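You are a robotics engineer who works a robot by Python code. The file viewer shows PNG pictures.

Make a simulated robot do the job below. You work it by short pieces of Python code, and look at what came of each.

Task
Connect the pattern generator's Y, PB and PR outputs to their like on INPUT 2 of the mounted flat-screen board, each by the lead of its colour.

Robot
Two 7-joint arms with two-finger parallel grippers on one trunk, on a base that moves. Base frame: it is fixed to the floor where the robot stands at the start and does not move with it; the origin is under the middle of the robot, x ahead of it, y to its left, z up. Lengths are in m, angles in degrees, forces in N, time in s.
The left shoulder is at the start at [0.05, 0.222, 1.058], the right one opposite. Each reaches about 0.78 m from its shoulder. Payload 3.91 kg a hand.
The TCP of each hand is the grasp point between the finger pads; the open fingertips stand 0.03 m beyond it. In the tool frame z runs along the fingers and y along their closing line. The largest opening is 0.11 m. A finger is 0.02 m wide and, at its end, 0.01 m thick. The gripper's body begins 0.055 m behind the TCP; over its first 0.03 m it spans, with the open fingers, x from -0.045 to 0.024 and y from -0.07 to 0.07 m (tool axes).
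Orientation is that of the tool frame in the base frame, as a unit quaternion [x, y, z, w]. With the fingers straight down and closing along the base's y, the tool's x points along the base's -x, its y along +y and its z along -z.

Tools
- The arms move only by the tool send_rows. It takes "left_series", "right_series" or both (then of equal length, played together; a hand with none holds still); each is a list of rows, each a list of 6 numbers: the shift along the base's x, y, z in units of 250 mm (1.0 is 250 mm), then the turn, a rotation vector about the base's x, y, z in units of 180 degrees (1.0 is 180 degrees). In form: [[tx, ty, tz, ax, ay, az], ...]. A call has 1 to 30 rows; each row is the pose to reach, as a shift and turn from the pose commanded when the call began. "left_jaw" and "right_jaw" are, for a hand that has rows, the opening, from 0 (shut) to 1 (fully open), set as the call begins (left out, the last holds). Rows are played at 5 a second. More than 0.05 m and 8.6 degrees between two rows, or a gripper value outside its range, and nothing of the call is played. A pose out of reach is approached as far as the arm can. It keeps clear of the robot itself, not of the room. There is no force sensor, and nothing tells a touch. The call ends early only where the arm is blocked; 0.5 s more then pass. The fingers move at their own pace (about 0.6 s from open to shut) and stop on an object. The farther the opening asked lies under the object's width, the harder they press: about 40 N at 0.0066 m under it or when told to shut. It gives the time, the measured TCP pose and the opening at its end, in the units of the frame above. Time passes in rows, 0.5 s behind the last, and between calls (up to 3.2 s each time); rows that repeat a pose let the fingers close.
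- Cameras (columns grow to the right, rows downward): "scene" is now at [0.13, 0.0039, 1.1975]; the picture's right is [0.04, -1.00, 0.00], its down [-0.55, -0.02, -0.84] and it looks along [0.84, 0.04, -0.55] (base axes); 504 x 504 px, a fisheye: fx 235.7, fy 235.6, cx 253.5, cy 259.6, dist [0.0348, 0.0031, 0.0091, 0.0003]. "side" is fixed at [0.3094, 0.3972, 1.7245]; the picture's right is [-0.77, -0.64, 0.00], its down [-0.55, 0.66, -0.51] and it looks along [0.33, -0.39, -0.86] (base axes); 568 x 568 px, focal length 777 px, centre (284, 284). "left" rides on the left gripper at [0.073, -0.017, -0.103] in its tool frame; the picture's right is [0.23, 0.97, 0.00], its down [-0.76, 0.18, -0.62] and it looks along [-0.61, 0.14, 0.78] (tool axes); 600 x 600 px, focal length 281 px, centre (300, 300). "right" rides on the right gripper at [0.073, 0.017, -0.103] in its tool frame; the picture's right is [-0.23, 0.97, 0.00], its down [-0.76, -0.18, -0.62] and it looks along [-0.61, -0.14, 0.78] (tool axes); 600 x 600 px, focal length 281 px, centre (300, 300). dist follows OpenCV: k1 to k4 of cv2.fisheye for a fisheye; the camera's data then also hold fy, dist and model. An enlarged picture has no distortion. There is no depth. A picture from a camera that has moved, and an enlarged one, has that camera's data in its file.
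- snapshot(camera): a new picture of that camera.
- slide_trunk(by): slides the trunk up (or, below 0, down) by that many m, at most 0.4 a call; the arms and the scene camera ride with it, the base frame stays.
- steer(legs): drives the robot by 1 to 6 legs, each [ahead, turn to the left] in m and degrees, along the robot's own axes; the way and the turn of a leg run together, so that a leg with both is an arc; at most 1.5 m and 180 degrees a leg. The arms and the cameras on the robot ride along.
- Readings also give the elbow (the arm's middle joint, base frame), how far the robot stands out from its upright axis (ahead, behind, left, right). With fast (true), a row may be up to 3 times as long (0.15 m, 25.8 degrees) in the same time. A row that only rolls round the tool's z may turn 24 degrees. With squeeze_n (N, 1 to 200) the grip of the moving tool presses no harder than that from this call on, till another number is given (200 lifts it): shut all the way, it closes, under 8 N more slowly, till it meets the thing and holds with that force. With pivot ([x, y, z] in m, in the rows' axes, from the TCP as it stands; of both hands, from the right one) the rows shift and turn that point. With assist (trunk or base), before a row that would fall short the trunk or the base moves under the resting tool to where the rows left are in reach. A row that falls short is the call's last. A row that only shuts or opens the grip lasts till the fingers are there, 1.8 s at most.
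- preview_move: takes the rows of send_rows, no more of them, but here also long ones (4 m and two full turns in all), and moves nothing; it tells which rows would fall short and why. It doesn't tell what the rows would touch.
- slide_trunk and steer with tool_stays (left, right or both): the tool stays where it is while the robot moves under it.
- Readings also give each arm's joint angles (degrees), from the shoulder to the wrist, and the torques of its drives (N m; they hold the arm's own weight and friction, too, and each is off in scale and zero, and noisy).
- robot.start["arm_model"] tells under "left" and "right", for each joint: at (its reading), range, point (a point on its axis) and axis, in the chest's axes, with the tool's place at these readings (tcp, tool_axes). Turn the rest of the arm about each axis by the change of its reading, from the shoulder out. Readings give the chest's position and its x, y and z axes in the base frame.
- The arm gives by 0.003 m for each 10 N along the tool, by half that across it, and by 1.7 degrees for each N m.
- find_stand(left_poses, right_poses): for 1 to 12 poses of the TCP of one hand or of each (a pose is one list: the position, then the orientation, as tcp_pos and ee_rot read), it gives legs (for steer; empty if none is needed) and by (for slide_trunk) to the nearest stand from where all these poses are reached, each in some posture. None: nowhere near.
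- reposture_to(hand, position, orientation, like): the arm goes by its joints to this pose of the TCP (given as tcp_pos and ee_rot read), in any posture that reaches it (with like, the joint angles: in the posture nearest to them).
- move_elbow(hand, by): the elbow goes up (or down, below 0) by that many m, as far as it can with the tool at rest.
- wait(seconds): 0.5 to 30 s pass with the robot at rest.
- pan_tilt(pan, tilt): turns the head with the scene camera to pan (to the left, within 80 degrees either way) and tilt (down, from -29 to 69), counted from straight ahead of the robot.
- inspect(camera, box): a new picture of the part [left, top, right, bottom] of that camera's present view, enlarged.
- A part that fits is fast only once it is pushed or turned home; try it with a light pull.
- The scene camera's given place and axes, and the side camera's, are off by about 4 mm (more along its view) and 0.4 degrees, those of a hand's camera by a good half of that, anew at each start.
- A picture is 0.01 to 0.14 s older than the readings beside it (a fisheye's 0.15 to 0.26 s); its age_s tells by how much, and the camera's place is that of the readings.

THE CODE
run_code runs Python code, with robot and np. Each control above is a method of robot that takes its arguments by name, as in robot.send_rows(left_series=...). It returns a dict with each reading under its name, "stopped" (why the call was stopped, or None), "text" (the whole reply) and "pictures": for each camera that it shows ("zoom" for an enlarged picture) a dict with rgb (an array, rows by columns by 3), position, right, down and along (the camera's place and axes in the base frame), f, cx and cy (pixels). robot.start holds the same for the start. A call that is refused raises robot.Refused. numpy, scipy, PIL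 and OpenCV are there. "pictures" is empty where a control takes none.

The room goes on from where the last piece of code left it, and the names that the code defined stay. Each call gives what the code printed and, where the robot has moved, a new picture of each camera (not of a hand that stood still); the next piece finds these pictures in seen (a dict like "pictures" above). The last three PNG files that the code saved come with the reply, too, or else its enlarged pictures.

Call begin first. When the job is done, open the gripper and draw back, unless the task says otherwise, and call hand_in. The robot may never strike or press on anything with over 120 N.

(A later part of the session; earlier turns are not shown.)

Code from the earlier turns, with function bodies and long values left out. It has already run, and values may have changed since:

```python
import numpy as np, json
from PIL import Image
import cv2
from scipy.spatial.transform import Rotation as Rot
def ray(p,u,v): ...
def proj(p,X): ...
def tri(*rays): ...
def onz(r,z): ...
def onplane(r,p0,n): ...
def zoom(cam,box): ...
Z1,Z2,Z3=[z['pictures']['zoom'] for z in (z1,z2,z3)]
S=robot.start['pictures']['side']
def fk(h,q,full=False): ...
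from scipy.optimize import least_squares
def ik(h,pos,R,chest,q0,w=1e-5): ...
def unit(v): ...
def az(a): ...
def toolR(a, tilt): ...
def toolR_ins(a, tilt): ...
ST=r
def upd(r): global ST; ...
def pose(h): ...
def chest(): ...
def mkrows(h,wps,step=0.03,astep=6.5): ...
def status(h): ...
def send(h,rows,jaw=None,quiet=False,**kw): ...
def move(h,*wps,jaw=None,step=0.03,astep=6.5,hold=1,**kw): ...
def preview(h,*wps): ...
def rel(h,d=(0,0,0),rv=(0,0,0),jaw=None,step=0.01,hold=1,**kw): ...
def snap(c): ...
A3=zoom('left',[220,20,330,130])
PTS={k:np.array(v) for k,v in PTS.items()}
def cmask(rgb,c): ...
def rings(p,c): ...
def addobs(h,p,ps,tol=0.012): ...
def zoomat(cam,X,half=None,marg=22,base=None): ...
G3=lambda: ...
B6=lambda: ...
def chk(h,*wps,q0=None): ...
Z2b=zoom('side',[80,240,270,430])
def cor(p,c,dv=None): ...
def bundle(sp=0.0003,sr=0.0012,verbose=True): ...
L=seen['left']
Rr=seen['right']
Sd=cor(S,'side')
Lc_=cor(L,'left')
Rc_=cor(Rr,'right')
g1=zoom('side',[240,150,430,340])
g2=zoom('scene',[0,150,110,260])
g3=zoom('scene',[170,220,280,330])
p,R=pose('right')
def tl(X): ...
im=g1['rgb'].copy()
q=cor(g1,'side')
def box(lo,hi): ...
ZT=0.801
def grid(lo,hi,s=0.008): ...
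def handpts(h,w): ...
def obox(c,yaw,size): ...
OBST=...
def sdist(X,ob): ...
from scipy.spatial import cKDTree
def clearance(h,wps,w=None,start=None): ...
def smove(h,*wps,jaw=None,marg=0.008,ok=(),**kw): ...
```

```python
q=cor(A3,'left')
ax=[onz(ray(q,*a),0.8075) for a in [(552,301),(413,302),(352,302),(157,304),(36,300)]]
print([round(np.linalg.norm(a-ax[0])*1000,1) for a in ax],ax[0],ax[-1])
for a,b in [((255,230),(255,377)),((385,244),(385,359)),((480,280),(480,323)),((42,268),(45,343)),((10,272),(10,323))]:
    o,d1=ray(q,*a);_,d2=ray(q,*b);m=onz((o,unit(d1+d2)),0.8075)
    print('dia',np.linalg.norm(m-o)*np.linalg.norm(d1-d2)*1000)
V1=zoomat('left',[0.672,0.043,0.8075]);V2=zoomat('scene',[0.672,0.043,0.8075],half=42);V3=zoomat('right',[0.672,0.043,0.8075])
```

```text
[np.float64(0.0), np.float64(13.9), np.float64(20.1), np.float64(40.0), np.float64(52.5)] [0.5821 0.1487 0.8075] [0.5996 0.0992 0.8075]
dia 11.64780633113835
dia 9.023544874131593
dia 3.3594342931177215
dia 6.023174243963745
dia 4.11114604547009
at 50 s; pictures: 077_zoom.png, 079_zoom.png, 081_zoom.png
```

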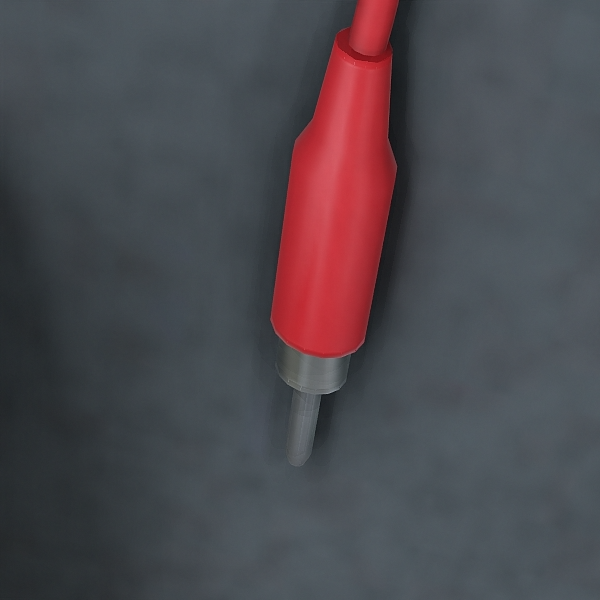

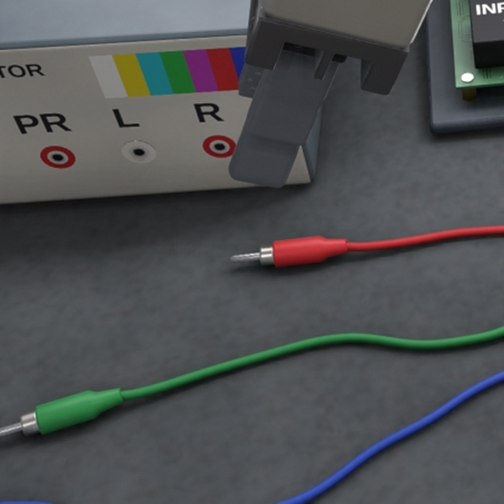

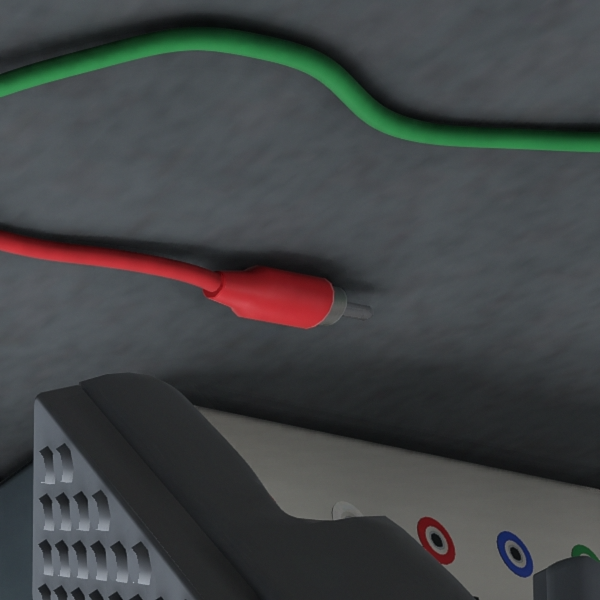

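```python
PROF=np.array([(0,1.1),(1.5,1.7),(14,1.7),(14,4.5),(20,4.5),(20,5.8),(39.7,5.8),(42.5,4.3),(52.2,3.0)])/1000
def basis(d):
    a=unit(np.cross(d,[0.3,0.2,1] if abs(d[2])<0.9 else [1,0.1,0]));return a,np.cross(d,a)
TH=np.linspace(0,2*np.pi,32,endpoint=False)
def circ(c,d,r):
    a,b=basis(d);return c+r*(np.outer(np.cos(TH),a)+np.outer(np.sin(TH),b))
def hull(q,T,d,i,j):
    from scipy.spatial import ConvexHull
    uv=np.vstack([proj(q,circ(T-d*PROF[k,0],d,PROF[k,1])) for k in range(i,j+1)])
    return uv[ConvexHull(uv).vertices]
def polysd(P,X):
    A=P;B=np.roll(P,-1,0);E=B-A;D=X[:,None]-A[None]
    t=np.clip((D*E).sum(2)/(E*E).sum(1),0,1);dist=np.linalg.norm(D-t[...,None]*E,axis=2).min(1)
    cr=E[None,:,0]*D[...,1]-E[None,:,1]*D[...,0]
    return np.where((cr>=0).all(1),-dist,dist)
def bodysd(q,T,d,X): return np.minimum(polysd(hull(q,T,d,5,7),X),polysd(hull(q,T,d,7,8),X))
def edgepts(q,c):
    m=cmask(q['rgb'],c).astype(np.uint8);m=cv2.morphologyEx(m,cv2.MORPH_OPEN,np.ones((3,3),np.uint8))
    cs,_=cv2.findContours(m,cv2.RETR_EXTERNAL,cv2.CHAIN_APPROX_NONE)
    X=np.vstack([k[:,0] for k in cs]).astype(float)
    W=m.shape[0];return X[((X>1)&(X<W-2)).all(1)]+0.5
def dirv(a,e): return np.array([np.cos(e)*np.cos(a),np.cos(e)*np.sin(a),np.sin(e)])
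def fitplug(views,c,T,d,flat=None,gates=(4,2,1,0.6),verbose=True):
    T=np.array(T,float);d=unit(d);E=[edgepts(q,c) for q in views]
    for g in gates:
        a,b=basis(d);sel=[];mm=[]
        for q,X in zip(views,E):
            k=1000*((T-d*0.03-q['position'])@q['along'])/q['f'];mm.append(k)
            Y=X[np.abs(bodysd(q,T,d,X))*k<g]
            Y=Y[np.linalg.norm(Y-proj(q,T-d*0.054),axis=1)*k>4.0]
            sel.append(Y[::max(1,len(Y)//150)])
        def un(x):
            dd=unit(d+a*x[3]*50+b*x[4]*50);return T-d*0.03+x[:3]+dd*0.03,dd
        def f(x):
            TT,dd=un(x);r=[bodysd(q,TT,dd,Y)*k for q,Y,k in zip(views,sel,mm)]
            if flat is not None: r.append([dd[2]*100]+([(TT[2]-flat)*5000] if flat else []))
            return np.concatenate(r)
        s=least_squares(f,np.zeros(5),x_scale=0.001,diff_step=None,loss='soft_l1',f_scale=0.2)
        T,d=un(s.x)
    if verbose: print('tip',T,'dir',d,'az',round(np.degrees(np.arctan2(d[1],d[0])),1),'n',[len(Y) for Y in sel],'med',np.median(np.abs(s.fun)).round(3))
    return T,d
def draw(q,T=None,d=None,marks=(),circs=()):
    im=np.ascontiguousarray(q['rgb']).copy()
    def pl(P,col): cv2.polylines(im,[np.round((P-0.5)*16).astype(np.int32)],True,col,1,cv2.LINE_AA,4)
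    if T is not None:
        for i,j in [(0,2),(3,4),(5,7),(7,8)]: pl(hull(q,T,d,i,j),(255,255,0))
    for m in marks:
        u=proj(q,m);cv2.drawMarker(im,tuple(int(x) for x in u),(0,255,255),cv2.MARKER_CROSS,9,1)
    for c_,n_,r_ in circs: pl(proj(q,circ(c_,n_,r_)),(255,0,255))
    return im
def show(ims,name='v.png',rot=False):
    H=max(i.shape[0] for i in ims)
    Image.fromarray(np.hstack([np.pad(i,((0,H-i.shape[0]),(0,0),(0,0))) for i in ims])).save(name)
vs=[cor(V1,'left'),cor(V3,'right'),cor(Z2b,'side')]
for v in vs: fitplug([v],'R',[0.669,0.068,0.807],az(97),flat=0)
T,d=fitplug(vs,'R',[0.669,0.068,0.807],az(97),flat=0)
show([draw(v,T,d) for v in vs])
fitplug([cor(A3,'left'),cor(Z2b,'side')],'Y',[0.582,0.1487,0.8075],az(109.5),flat=0)
```

```text
tip [0.6675 0.0655 0.8089] dir [-0.1348  0.9909  0.    ] az 97.7 n [171] med 0.032
tip [0.6708 0.0671 0.8057] dir [-0.1377  0.9905  0.001 ] az 97.9 n [266] med 0.068
tip [0.6693 0.0685 0.8065] dir [-0.1331  0.9911  0.0005] az 97.7 n [115] med 0.12
tip [0.6676 0.0653 0.8096] dir [-0.1342  0.9908  0.015 ] az 97.7 n [172, 151, 21] med 0.07
tip [0.5829 0.1478 0.8062] dir [-0.347   0.9379 -0.0003] az 110.3 n [188, 129] med 0.113
at 50 s; pictures: v.png
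```

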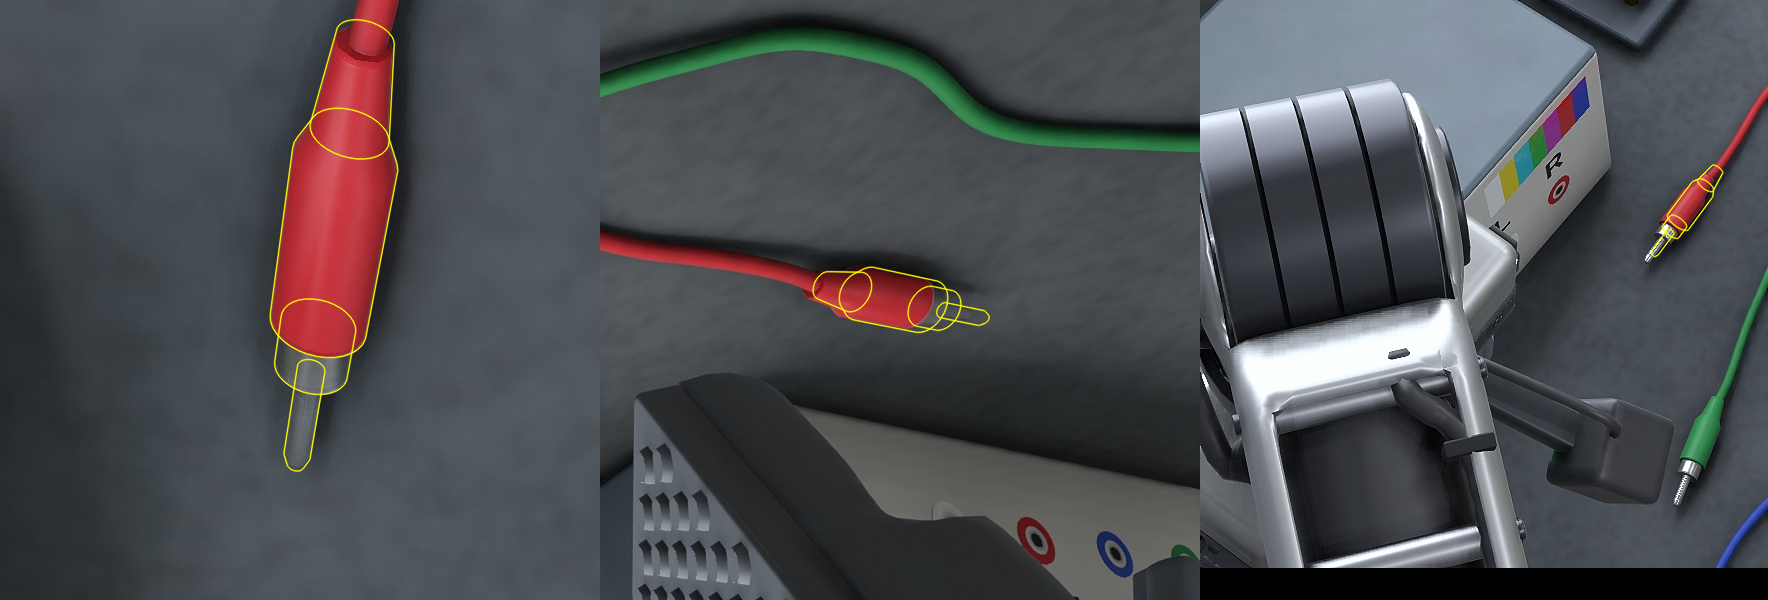

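```python
def grasp_pose(T,d,tilt=25,s0=0.038,depth=0.0053,zaxis=None):
    a=np.degrees(np.arctan2(d[1],d[0]));R=toolR(a,tilt)
    c=T-d*s0+[0,0,-depth]
    if zaxis is not None: c[2]=zaxis-depth
    return c-R@np.array([0.01,0,0.03]),R
T,d=np.array([0.668,0.066,0.8075]),az(97.7)
gp,gR=grasp_pose(T,d)
print(gp,clearance('left',[(gp+[0,0,0.025],gR),(gp,gR)]))
smove('left',(gp+[0,0,0.025],gR),jaw=0.26,hold=2,marg=0.004)
V1=zoomat('left',T-d*0.027,half=65);q=cor(V1,'left')
T,d=fitplug([q],'R',T,d,flat=0)
def fingers(im,q,h):
    p,R=pose(h);w=ST[h+'_grip_width']
    for s in(1,-1):
        P=np.array([[0.01,s*w/2,0.0],[0.01,s*w/2,0.03],[-0.01,s*w/2,0.03],[-0.01,s*w/2,0.0]])
        cv2.polylines(im,[np.round((proj(q,P@R.T+p)-0.5)*16).astype(np.int32)],False,(0,255,255),1,cv2.LINE_AA,4)
    return im
V2=zoomat('scene',T-d*0.027+[0,0,0.015],half=42)
show([fingers(draw(q,T,d),q,'left'),V2['rgb']])
```

```text
[0.6736 0.0248 0.8336] {'table': (0.0012, 'finger'), 'gen': (0.0075, 'body')}
clear {'table': (0.0262, 'finger'), 'gen': (0.0122, 'finger')}
left t 50.6 pos [0.6743 0.0263 0.8575] z [-0.063  0.423 -0.904] y [-0.991 -0.137  0.005] grip 0.0289 
   q [85.4, 15.5, -105.9, 75.0, 81.5, -96.2, 159.7] elbow [0.5386, 0.179, 1.1174] tq [14.12, -0.37, 5.47, -0.19, -0.28, -0.32, 0.11] stopped None
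tip [0.6681 0.0669 0.8098] dir [-0.1311  0.9914 -0.0004] az 97.5 n [166] med 0.032
at 51 s; pictures: scene, left, side, v.png
```

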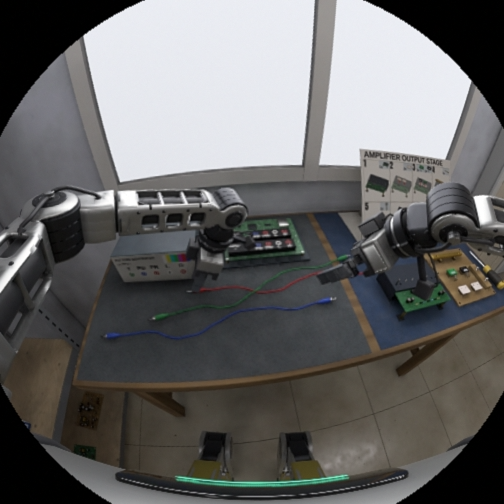

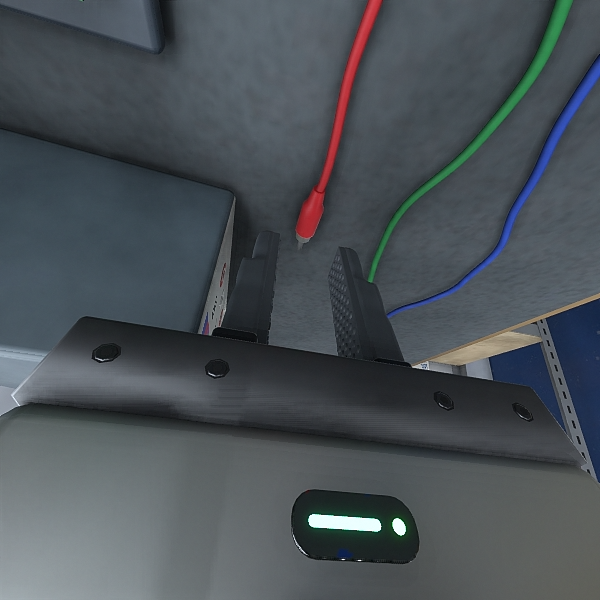

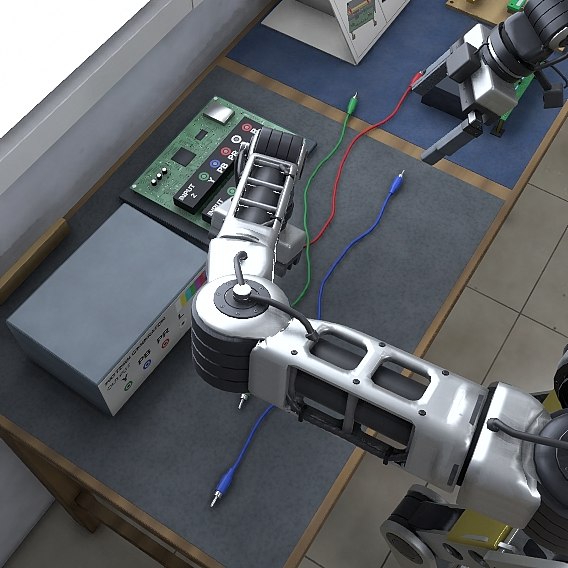

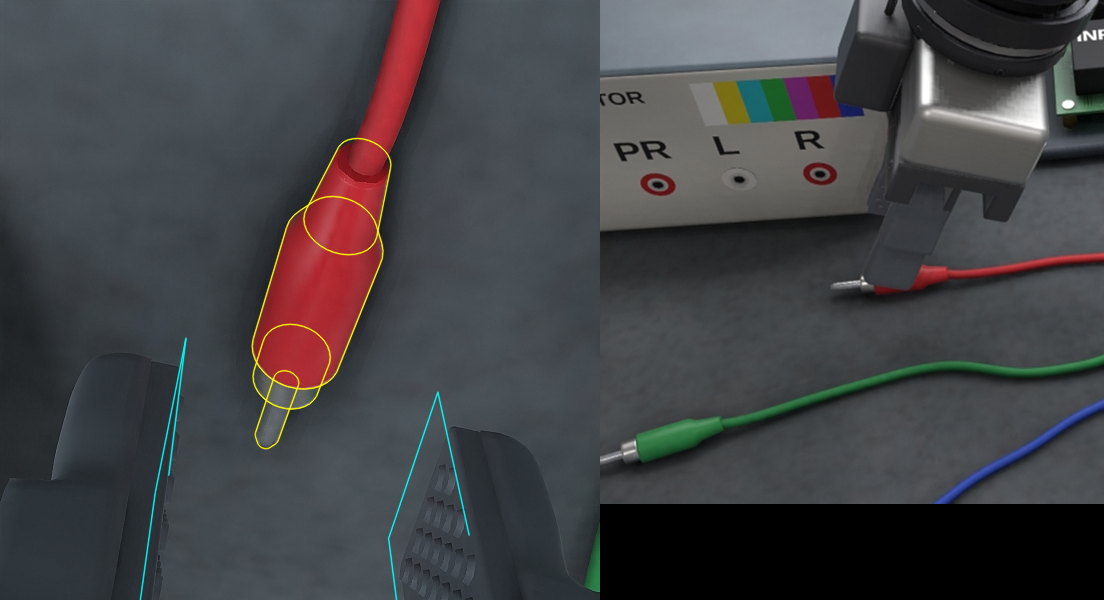

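```python
def fbox(im,q,h,ps=None,w=None):
    p,R=ps or pose(h);w=w or ST[h+'_grip_width']
    for s in(1,-1):
        B=box((-0.01,s*w/2,0.004),(0.01,s*(w/2+0.01),0.03));uv=proj(q,B@R.T+p)
        for i in range(8):
            for j in range(i):
                if (B[i]!=B[j]).sum()==1: cv2.line(im,tuple(np.round(uv[i]-.5).astype(int)),tuple(np.round(uv[j]-.5).astype(int)),(0,255,255),1)
    return im
def bright(im,g=0.6): return (255*(im/255.)**g).astype(np.uint8)
smove('right',((0.58,-0.13,0.90),toolR(45,50)),hold=2)
p,R=pose('left')
V3=zoomat('right',p+R[:,2]*0.03-[0,0,0.005],half=50);q3=cor(V3,'right')
pr,Rr_=pose('right')
V4=zoomat('right',pr+Rr_@[0,0.055,0.025],half=50);V5=zoomat('right',pr+Rr_@[0,-0.055,0.025],half=50)
show([bright(V3['rgb']),fbox(bright(V3['rgb']),q3,'left')],'a.png')
show([fbox(bright(V['rgb']),cor(V,'right'),'right') for V in (V4,V5)],'b.png')
```

```text
clear {}
right t 52.4 pos [ 0.5827 -0.1277  0.9012] z [ 0.537  0.545 -0.644] y [-0.71   0.704  0.004] grip 0.1098 
   q [77.8, 41.9, -105.2, 129.4, -158.3, 48.6, -112.6] elbow [0.4652, -0.5119, 1.0901] tq [6.81, -0.41, 3.67, 2.07, -0.21, -0.35, -0.07] stopped None
at 52 s; pictures: scene, right, side, a.png, b.png
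```

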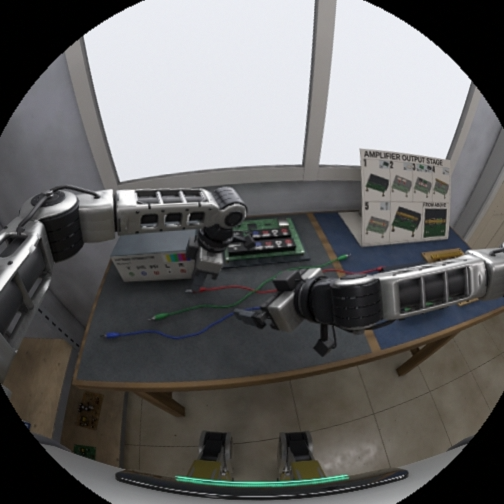

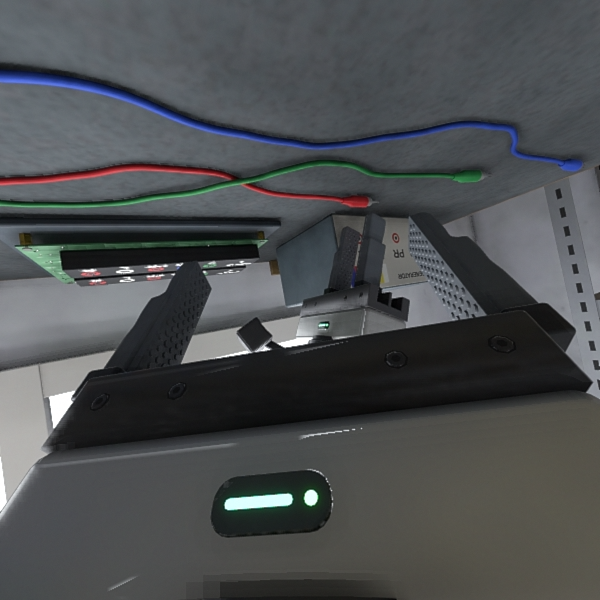

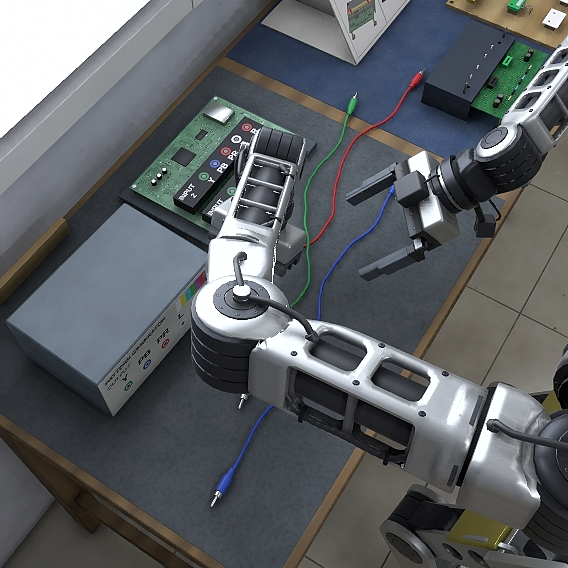

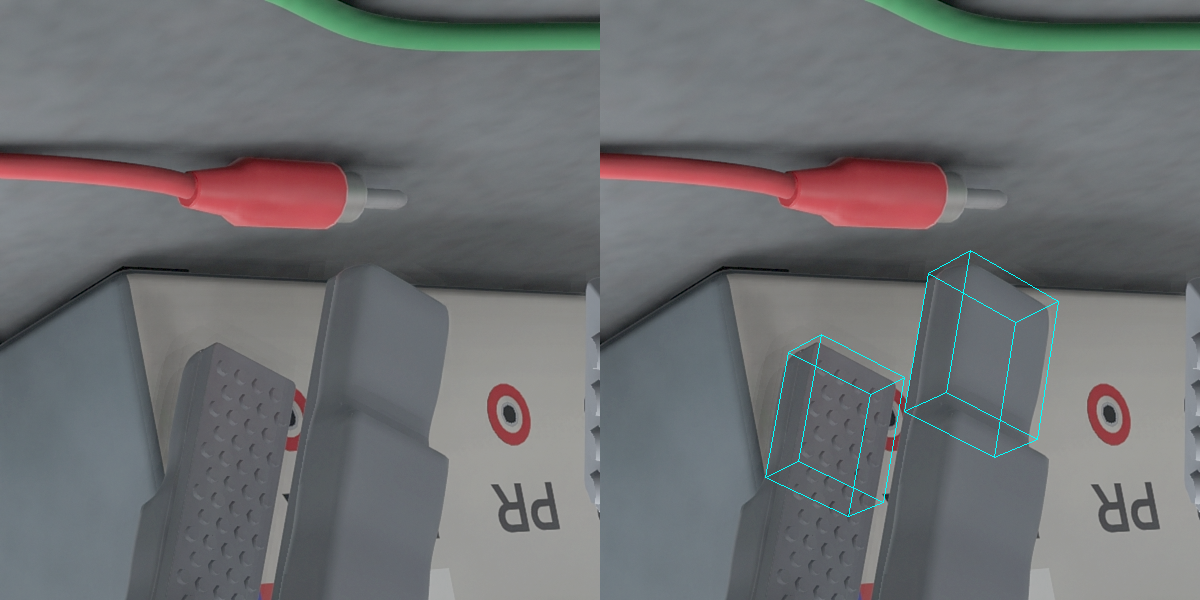

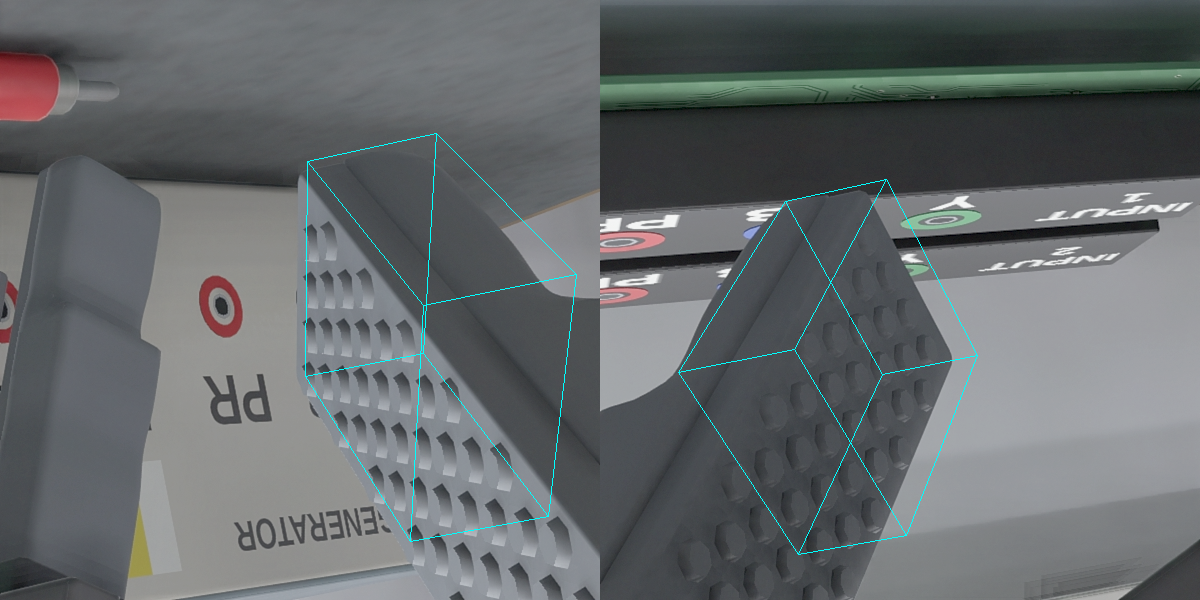

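```python
rel('left',(-0.0005,-0.001,-0.019),hold=2)
p,R=pose('left')
V3=zoomat('right',p+R[:,2]*0.03,half=50);V1=zoomat('left',T-d*0.027,half=60)
show([bright(V3['rgb'])[::-1,::-1],bright(V1['rgb'])[::-1,::-1]],'a.png')
T1,d1=fitplug([cor(V1,'left')],'R',T,d,flat=0)
print('corner',p+R@[0.01,0,0.03])
```

```text
left t 53.3 pos [0.673  0.025  0.8387] z [-0.062  0.419 -0.906] y [-0.99  -0.138  0.004] grip 0.0289 
   q [83.5, 14.6, -106.3, 73.6, 80.2, -94.8, 159.8] elbow [0.5376, 0.1737, 1.1048] tq [14.17, -0.38, 5.42, 0.07, -0.17, -0.39, 0.07] stopped None
tip [0.6675 0.0669 0.8093] dir [-0.1311  0.9914 -0.0003] az 97.5 n [170] med 0.035
corner [0.6724 0.0286 0.8073]
at 53 s; pictures: scene, left, side, a.png
```

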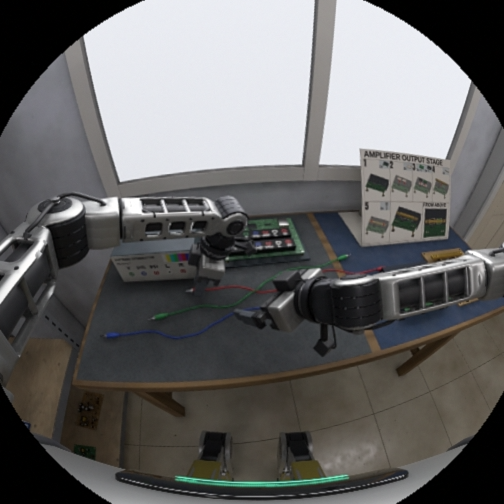

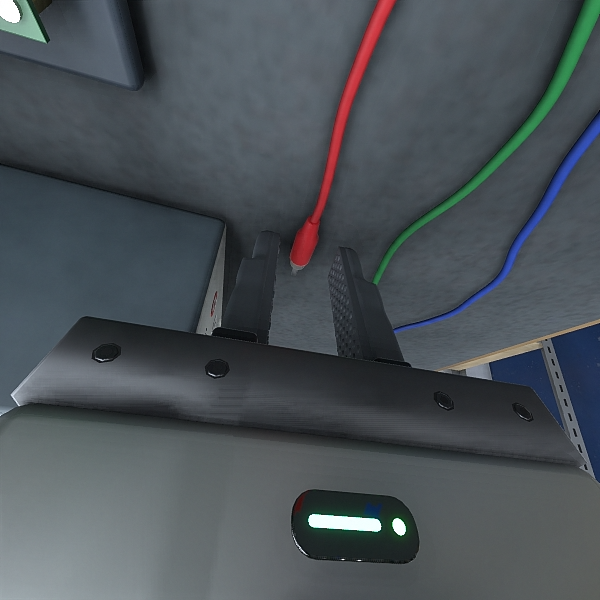

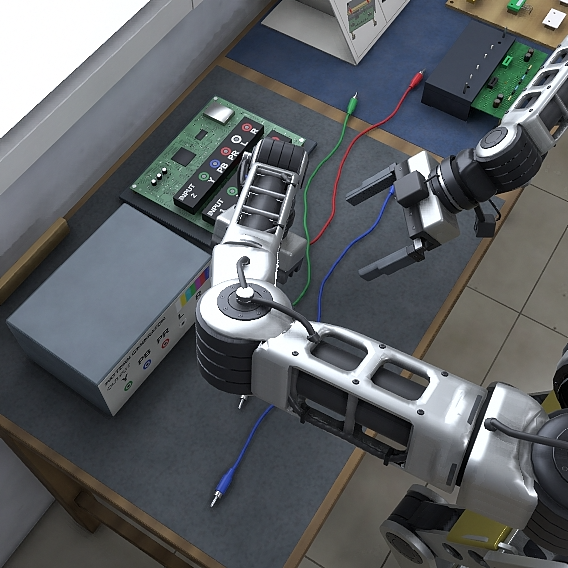

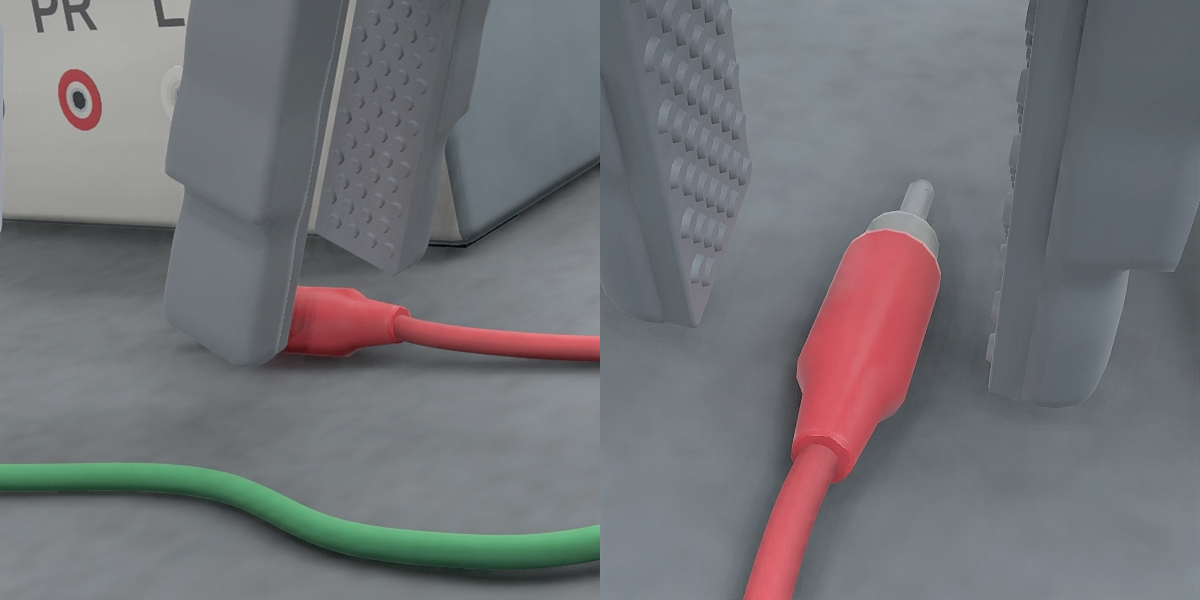

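```python
rel('left',(0,-0.0007,-0.006),hold=2)
p,R=pose('left')
V3=zoomat('right',p+R[:,2]*0.03,half=50)
print('corner',p+R@[0.01,0,0.03])
rel('left',jaw=0.0,hold=6,squeeze_n=40)
V4=zoomat('right',p+R[:,2]*0.03,half=50);V1=zoomat('left',T-d*0.027,half=60)
show([bright(V['rgb'])[::-1,::-1] for V in (V3,V4,V1)],'a.png')
```

```text
left t 54.0 pos [0.6736 0.0247 0.8327] z [-0.062  0.419 -0.906] y [-0.99  -0.138  0.004] grip 0.0289 
   q [82.7, 14.2, -106.5, 72.8, 79.7, -94.3, 159.8] elbow [0.5399, 0.1684, 1.0998] tq [14.46, -0.19, 5.32, 0.02, -0.2, -0.36, 0.08] stopped None
corner [0.673  0.0283 0.8013]
left t 55.8 pos [0.6736 0.0249 0.8328] z [-0.063  0.412 -0.909] y [-0.99  -0.138  0.006] grip 0.0101 
   q [82.8, 14.5, -106.3, 73.2, 79.8, -94.0, 159.7] elbow [0.5346, 0.1726, 1.104] tq [14.09, -0.94, 5.4, 0.05, -0.15, -0.35, 0.03] stopped None
at 56 s; pictures: scene, left, side, a.png
```

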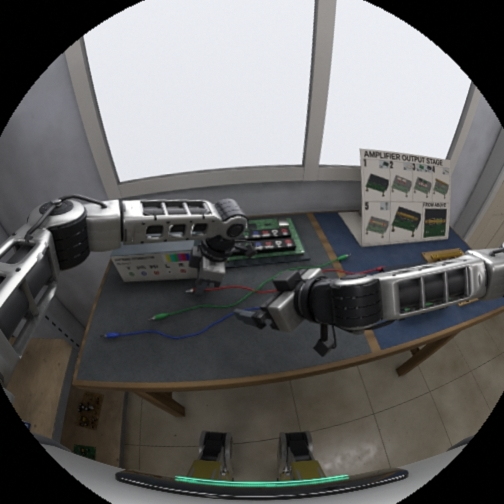

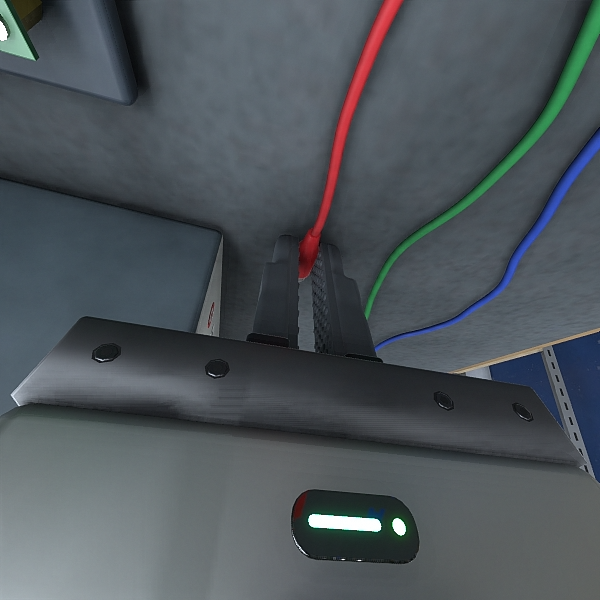

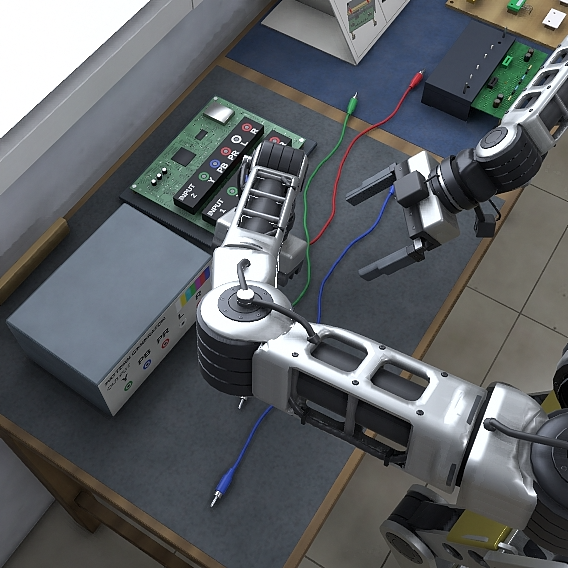

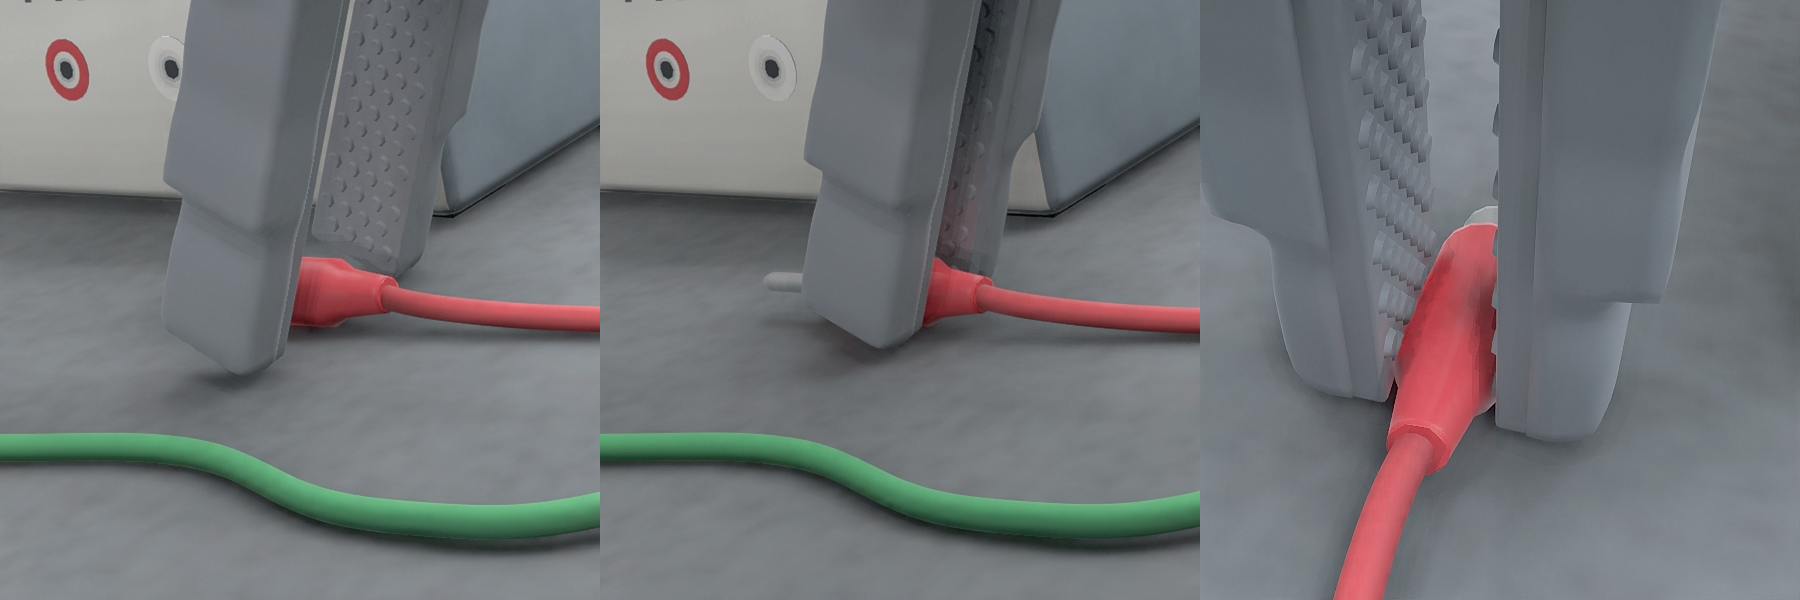

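```python
p,R=pose('left')
HT={};HD={}
HT['left']=R.T@(np.array([0.6675,0.065,0.8068])-p);HT['left'][1]=0
HD['left']=R.T@az(97.7);HD['left'][1]=0;HD['left']=unit(HD['left'])
print(HT,HD)
def tip(h):
    p,R=pose(h);return p+R@HT[h],R@HD[h]
def tcp_for(h,T,R): return np.array(T)-R@HT[h],R
NG=az(4.2)
Rg=toolR(4.2,24.5)
w1=(p+[-0.008,-0.003,0.035],R)
w2=tcp_for('left',[0.672,0.115,0.845],toolR(50,24.5))
w3=tcp_for('left',PTS['gR']-NG*0.022+[0,0,0.001],Rg)
smove('left',w1,step=0.01,marg=0.004,ok=('table',))
smove('left',w2,w3,step=0.012,astep=5,hold=2)
print(tip('left'))
```

```text
{'left': array([-0.026 ,  0.    ,  0.0405])} {'left': array([-0.9089,  0.    ,  0.417 ])}
clear {'table': (0.009, 'finger'), 'gen': (0.0074, 'body')}
left t 57.1 pos [0.6654 0.0219 0.8669] z [-0.062  0.419 -0.906] y [-0.99  -0.138  0.004] grip 0.0101 
   q [87.2, 15.9, -105.7, 78.4, 82.9, -97.3, 162.1] elbow [0.5396, 0.1777, 1.1216] tq [13.94, 0.59, 5.9, -0.22, -0.16, -0.54, 0.08] stopped None
clear {'table': (0.0274, 'finger'), 'gen': (0.0273, 'body'), 'hand': (0.0271, 'cam')}
left t 61.6 pos [0.6442 0.1424 0.8605] z [ 0.413  0.028 -0.91 ] y [-0.071  0.997 -0.001] grip 0.0101 
   q [96.0, 56.6, -121.1, 116.6, 54.3, -57.6, 78.8] elbow [0.4241, 0.3576, 1.1585] tq [9.84, -1.56, 6.0, 0.56, -0.35, -0.07, 0.06] stopped None
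(array([0.6846, 0.1453, 0.8344]), array([ 0.9975,  0.0713, -0.0029]))
at 62 s; pictures: scene, left, side
```

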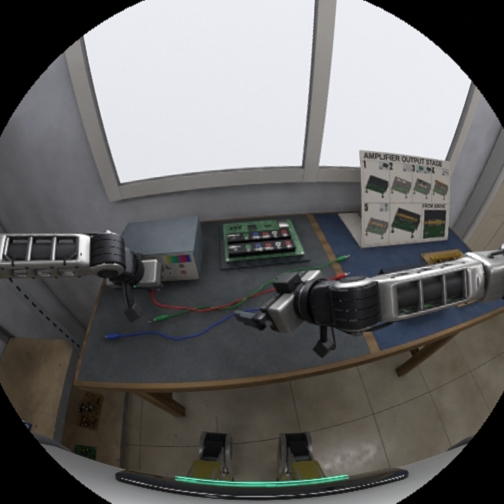

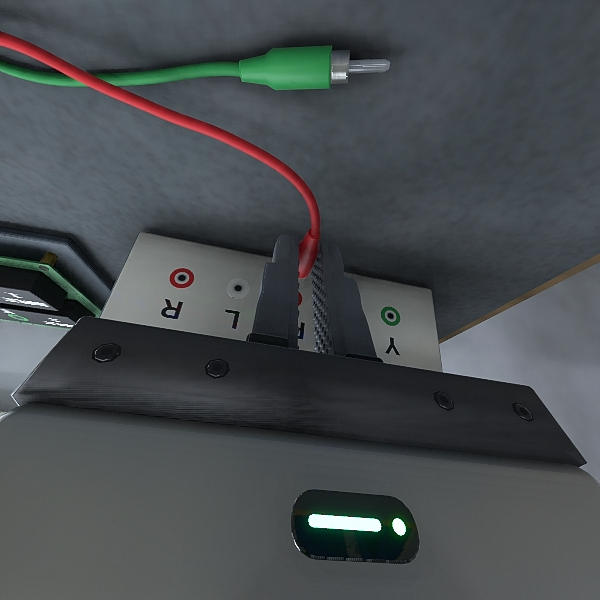

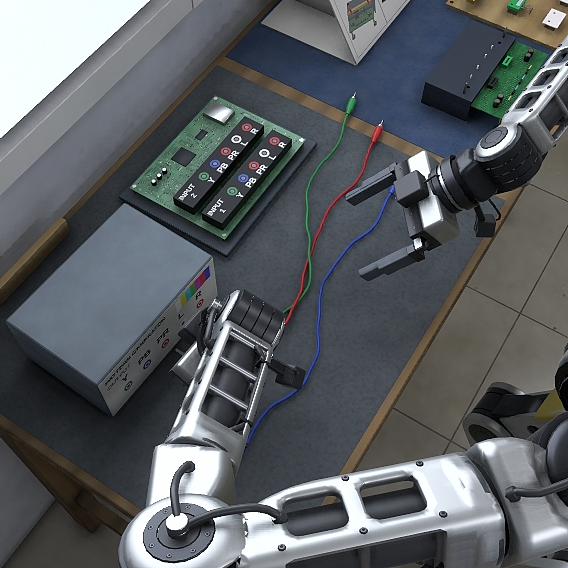

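```python
smove('right',((0.63,-0.025,0.89),toolR(60,55)),hold=2)
VR=zoomat('right',PTS['gR']-NG*0.012,half=50);addobs('right',VR,pose('right'))
VL=zoomat('left',G3(),half=100);addobs('left',VL,pose('left'))
VS=zoomat('scene',PTS['gR']-NG*0.012,half=42)
T,d=tip('left')
show([bright(draw(cor(VR,'right'),T,d,[PTS['gR']]))[::-1,::-1],bright(draw(cor(VL,'left'),T,d,G3()))[::-1,::-1],bright(VS['rgb'])],'a.png')
```

```text
clear {}
right t 63.0 pos [ 0.6309 -0.0276  0.8904] z [ 0.414  0.706 -0.574] y [-0.865  0.502 -0.006] grip 0.1098 
   q [78.7, 24.2, -106.4, 106.2, -153.2, 29.2, -122.1] elbow [0.5106, -0.4303, 1.0898] tq [8.34, -0.38, 4.47, 1.29, -0.05, -0.45, -0.03] stopped None
right {'gR': [246.1, 325.5]}
left {'gY': [461.0, 337.0]}
at 63 s; pictures: scene, right, side, a.png
```

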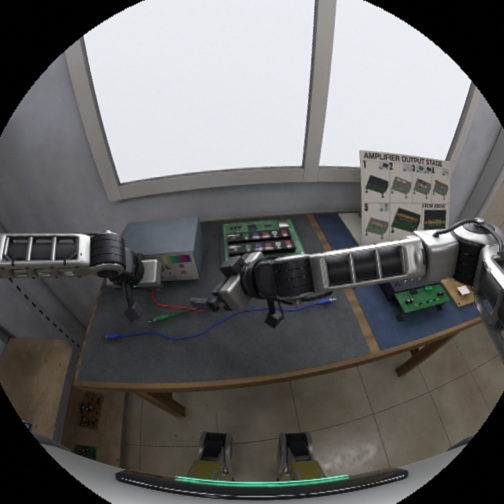

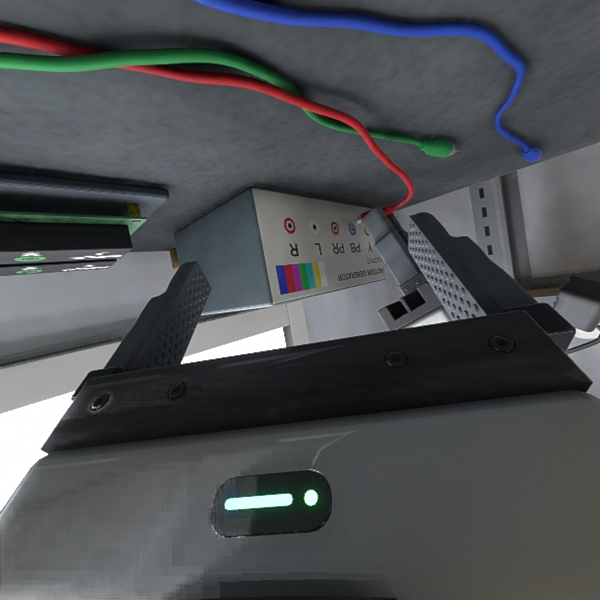

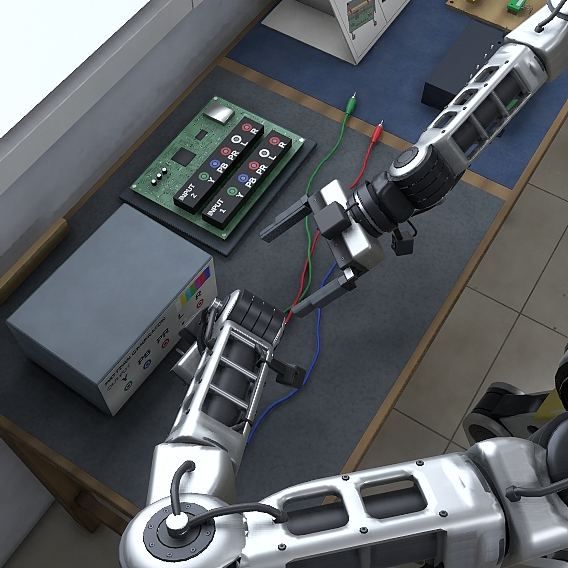

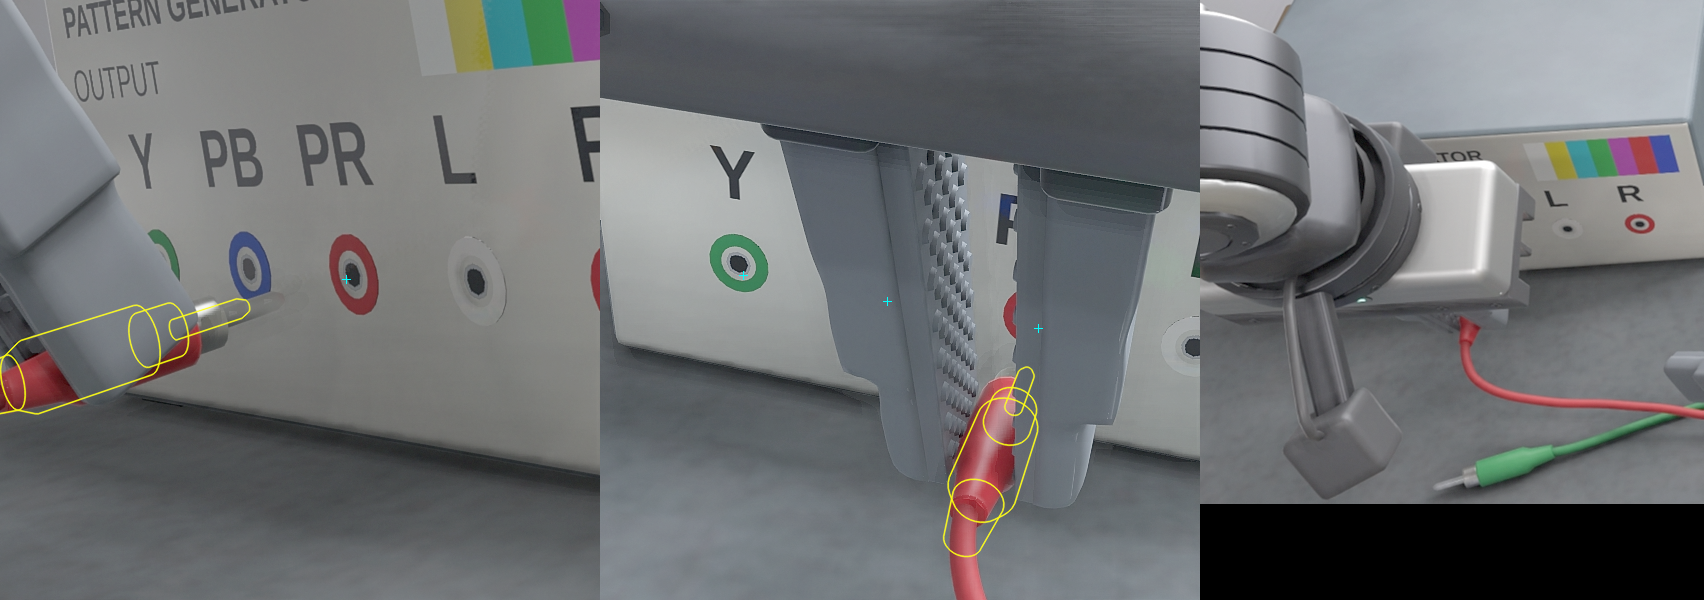

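```python
def intool(h,q,ps=None):
    p,R=ps or pose(h);r=dict(q)
    r['position']=R.T@(q['position']-p)
    for k in('right','down','along'): r[k]=R.T@q[k]
    return r
ql=intool('left',cor(VL,'left'))
print(ql['position'],ql['right'],ql['down'],ql['along'])
def fixed(h,V):
    r=dict(V);r.update({k:CT[h][k] for k in('position','right','down','along')});return r
CT={'left':ql,'right':intool('right',cor(VR,'right'))}
VL2=zoomat('left',T-d*0.027,half=50)
a=fixed('left',V1);b=fixed('left',VL2)
Ta,da=fitplug([a],'R',HT['left']+HD['left']*0.004,HD['left'],gates=(3,1.5,0.8,0.4))
Tb,db=fitplug([b],'R',HT['left']+HD['left']*0.004,HD['left'],gates=(3,1.5,0.8,0.4))
show([bright(draw(a,HT['left'],HD['left']))[::-1,::-1],bright(draw(b,HT['left'],HD['left']))[::-1,::-1],bright(VR['rgb'])[::-1,::-1]],'a.png')
```

```text
[ 0.0714 -0.019  -0.1031] [0.226  0.9741 0.0009] [-0.7604  0.177  -0.6249] [-0.6089  0.1405  0.7807]
tip [-0.039   0.0018  0.0446] dir [-0.9859 -0.0319  0.1642] az -178.1 n [190] med 0.133
tip [-0.0331  0.0007  0.0426] dir [-0.9269 -0.0072  0.3752] az -179.6 n [211] med 0.072
at 63 s; pictures: a.png
```

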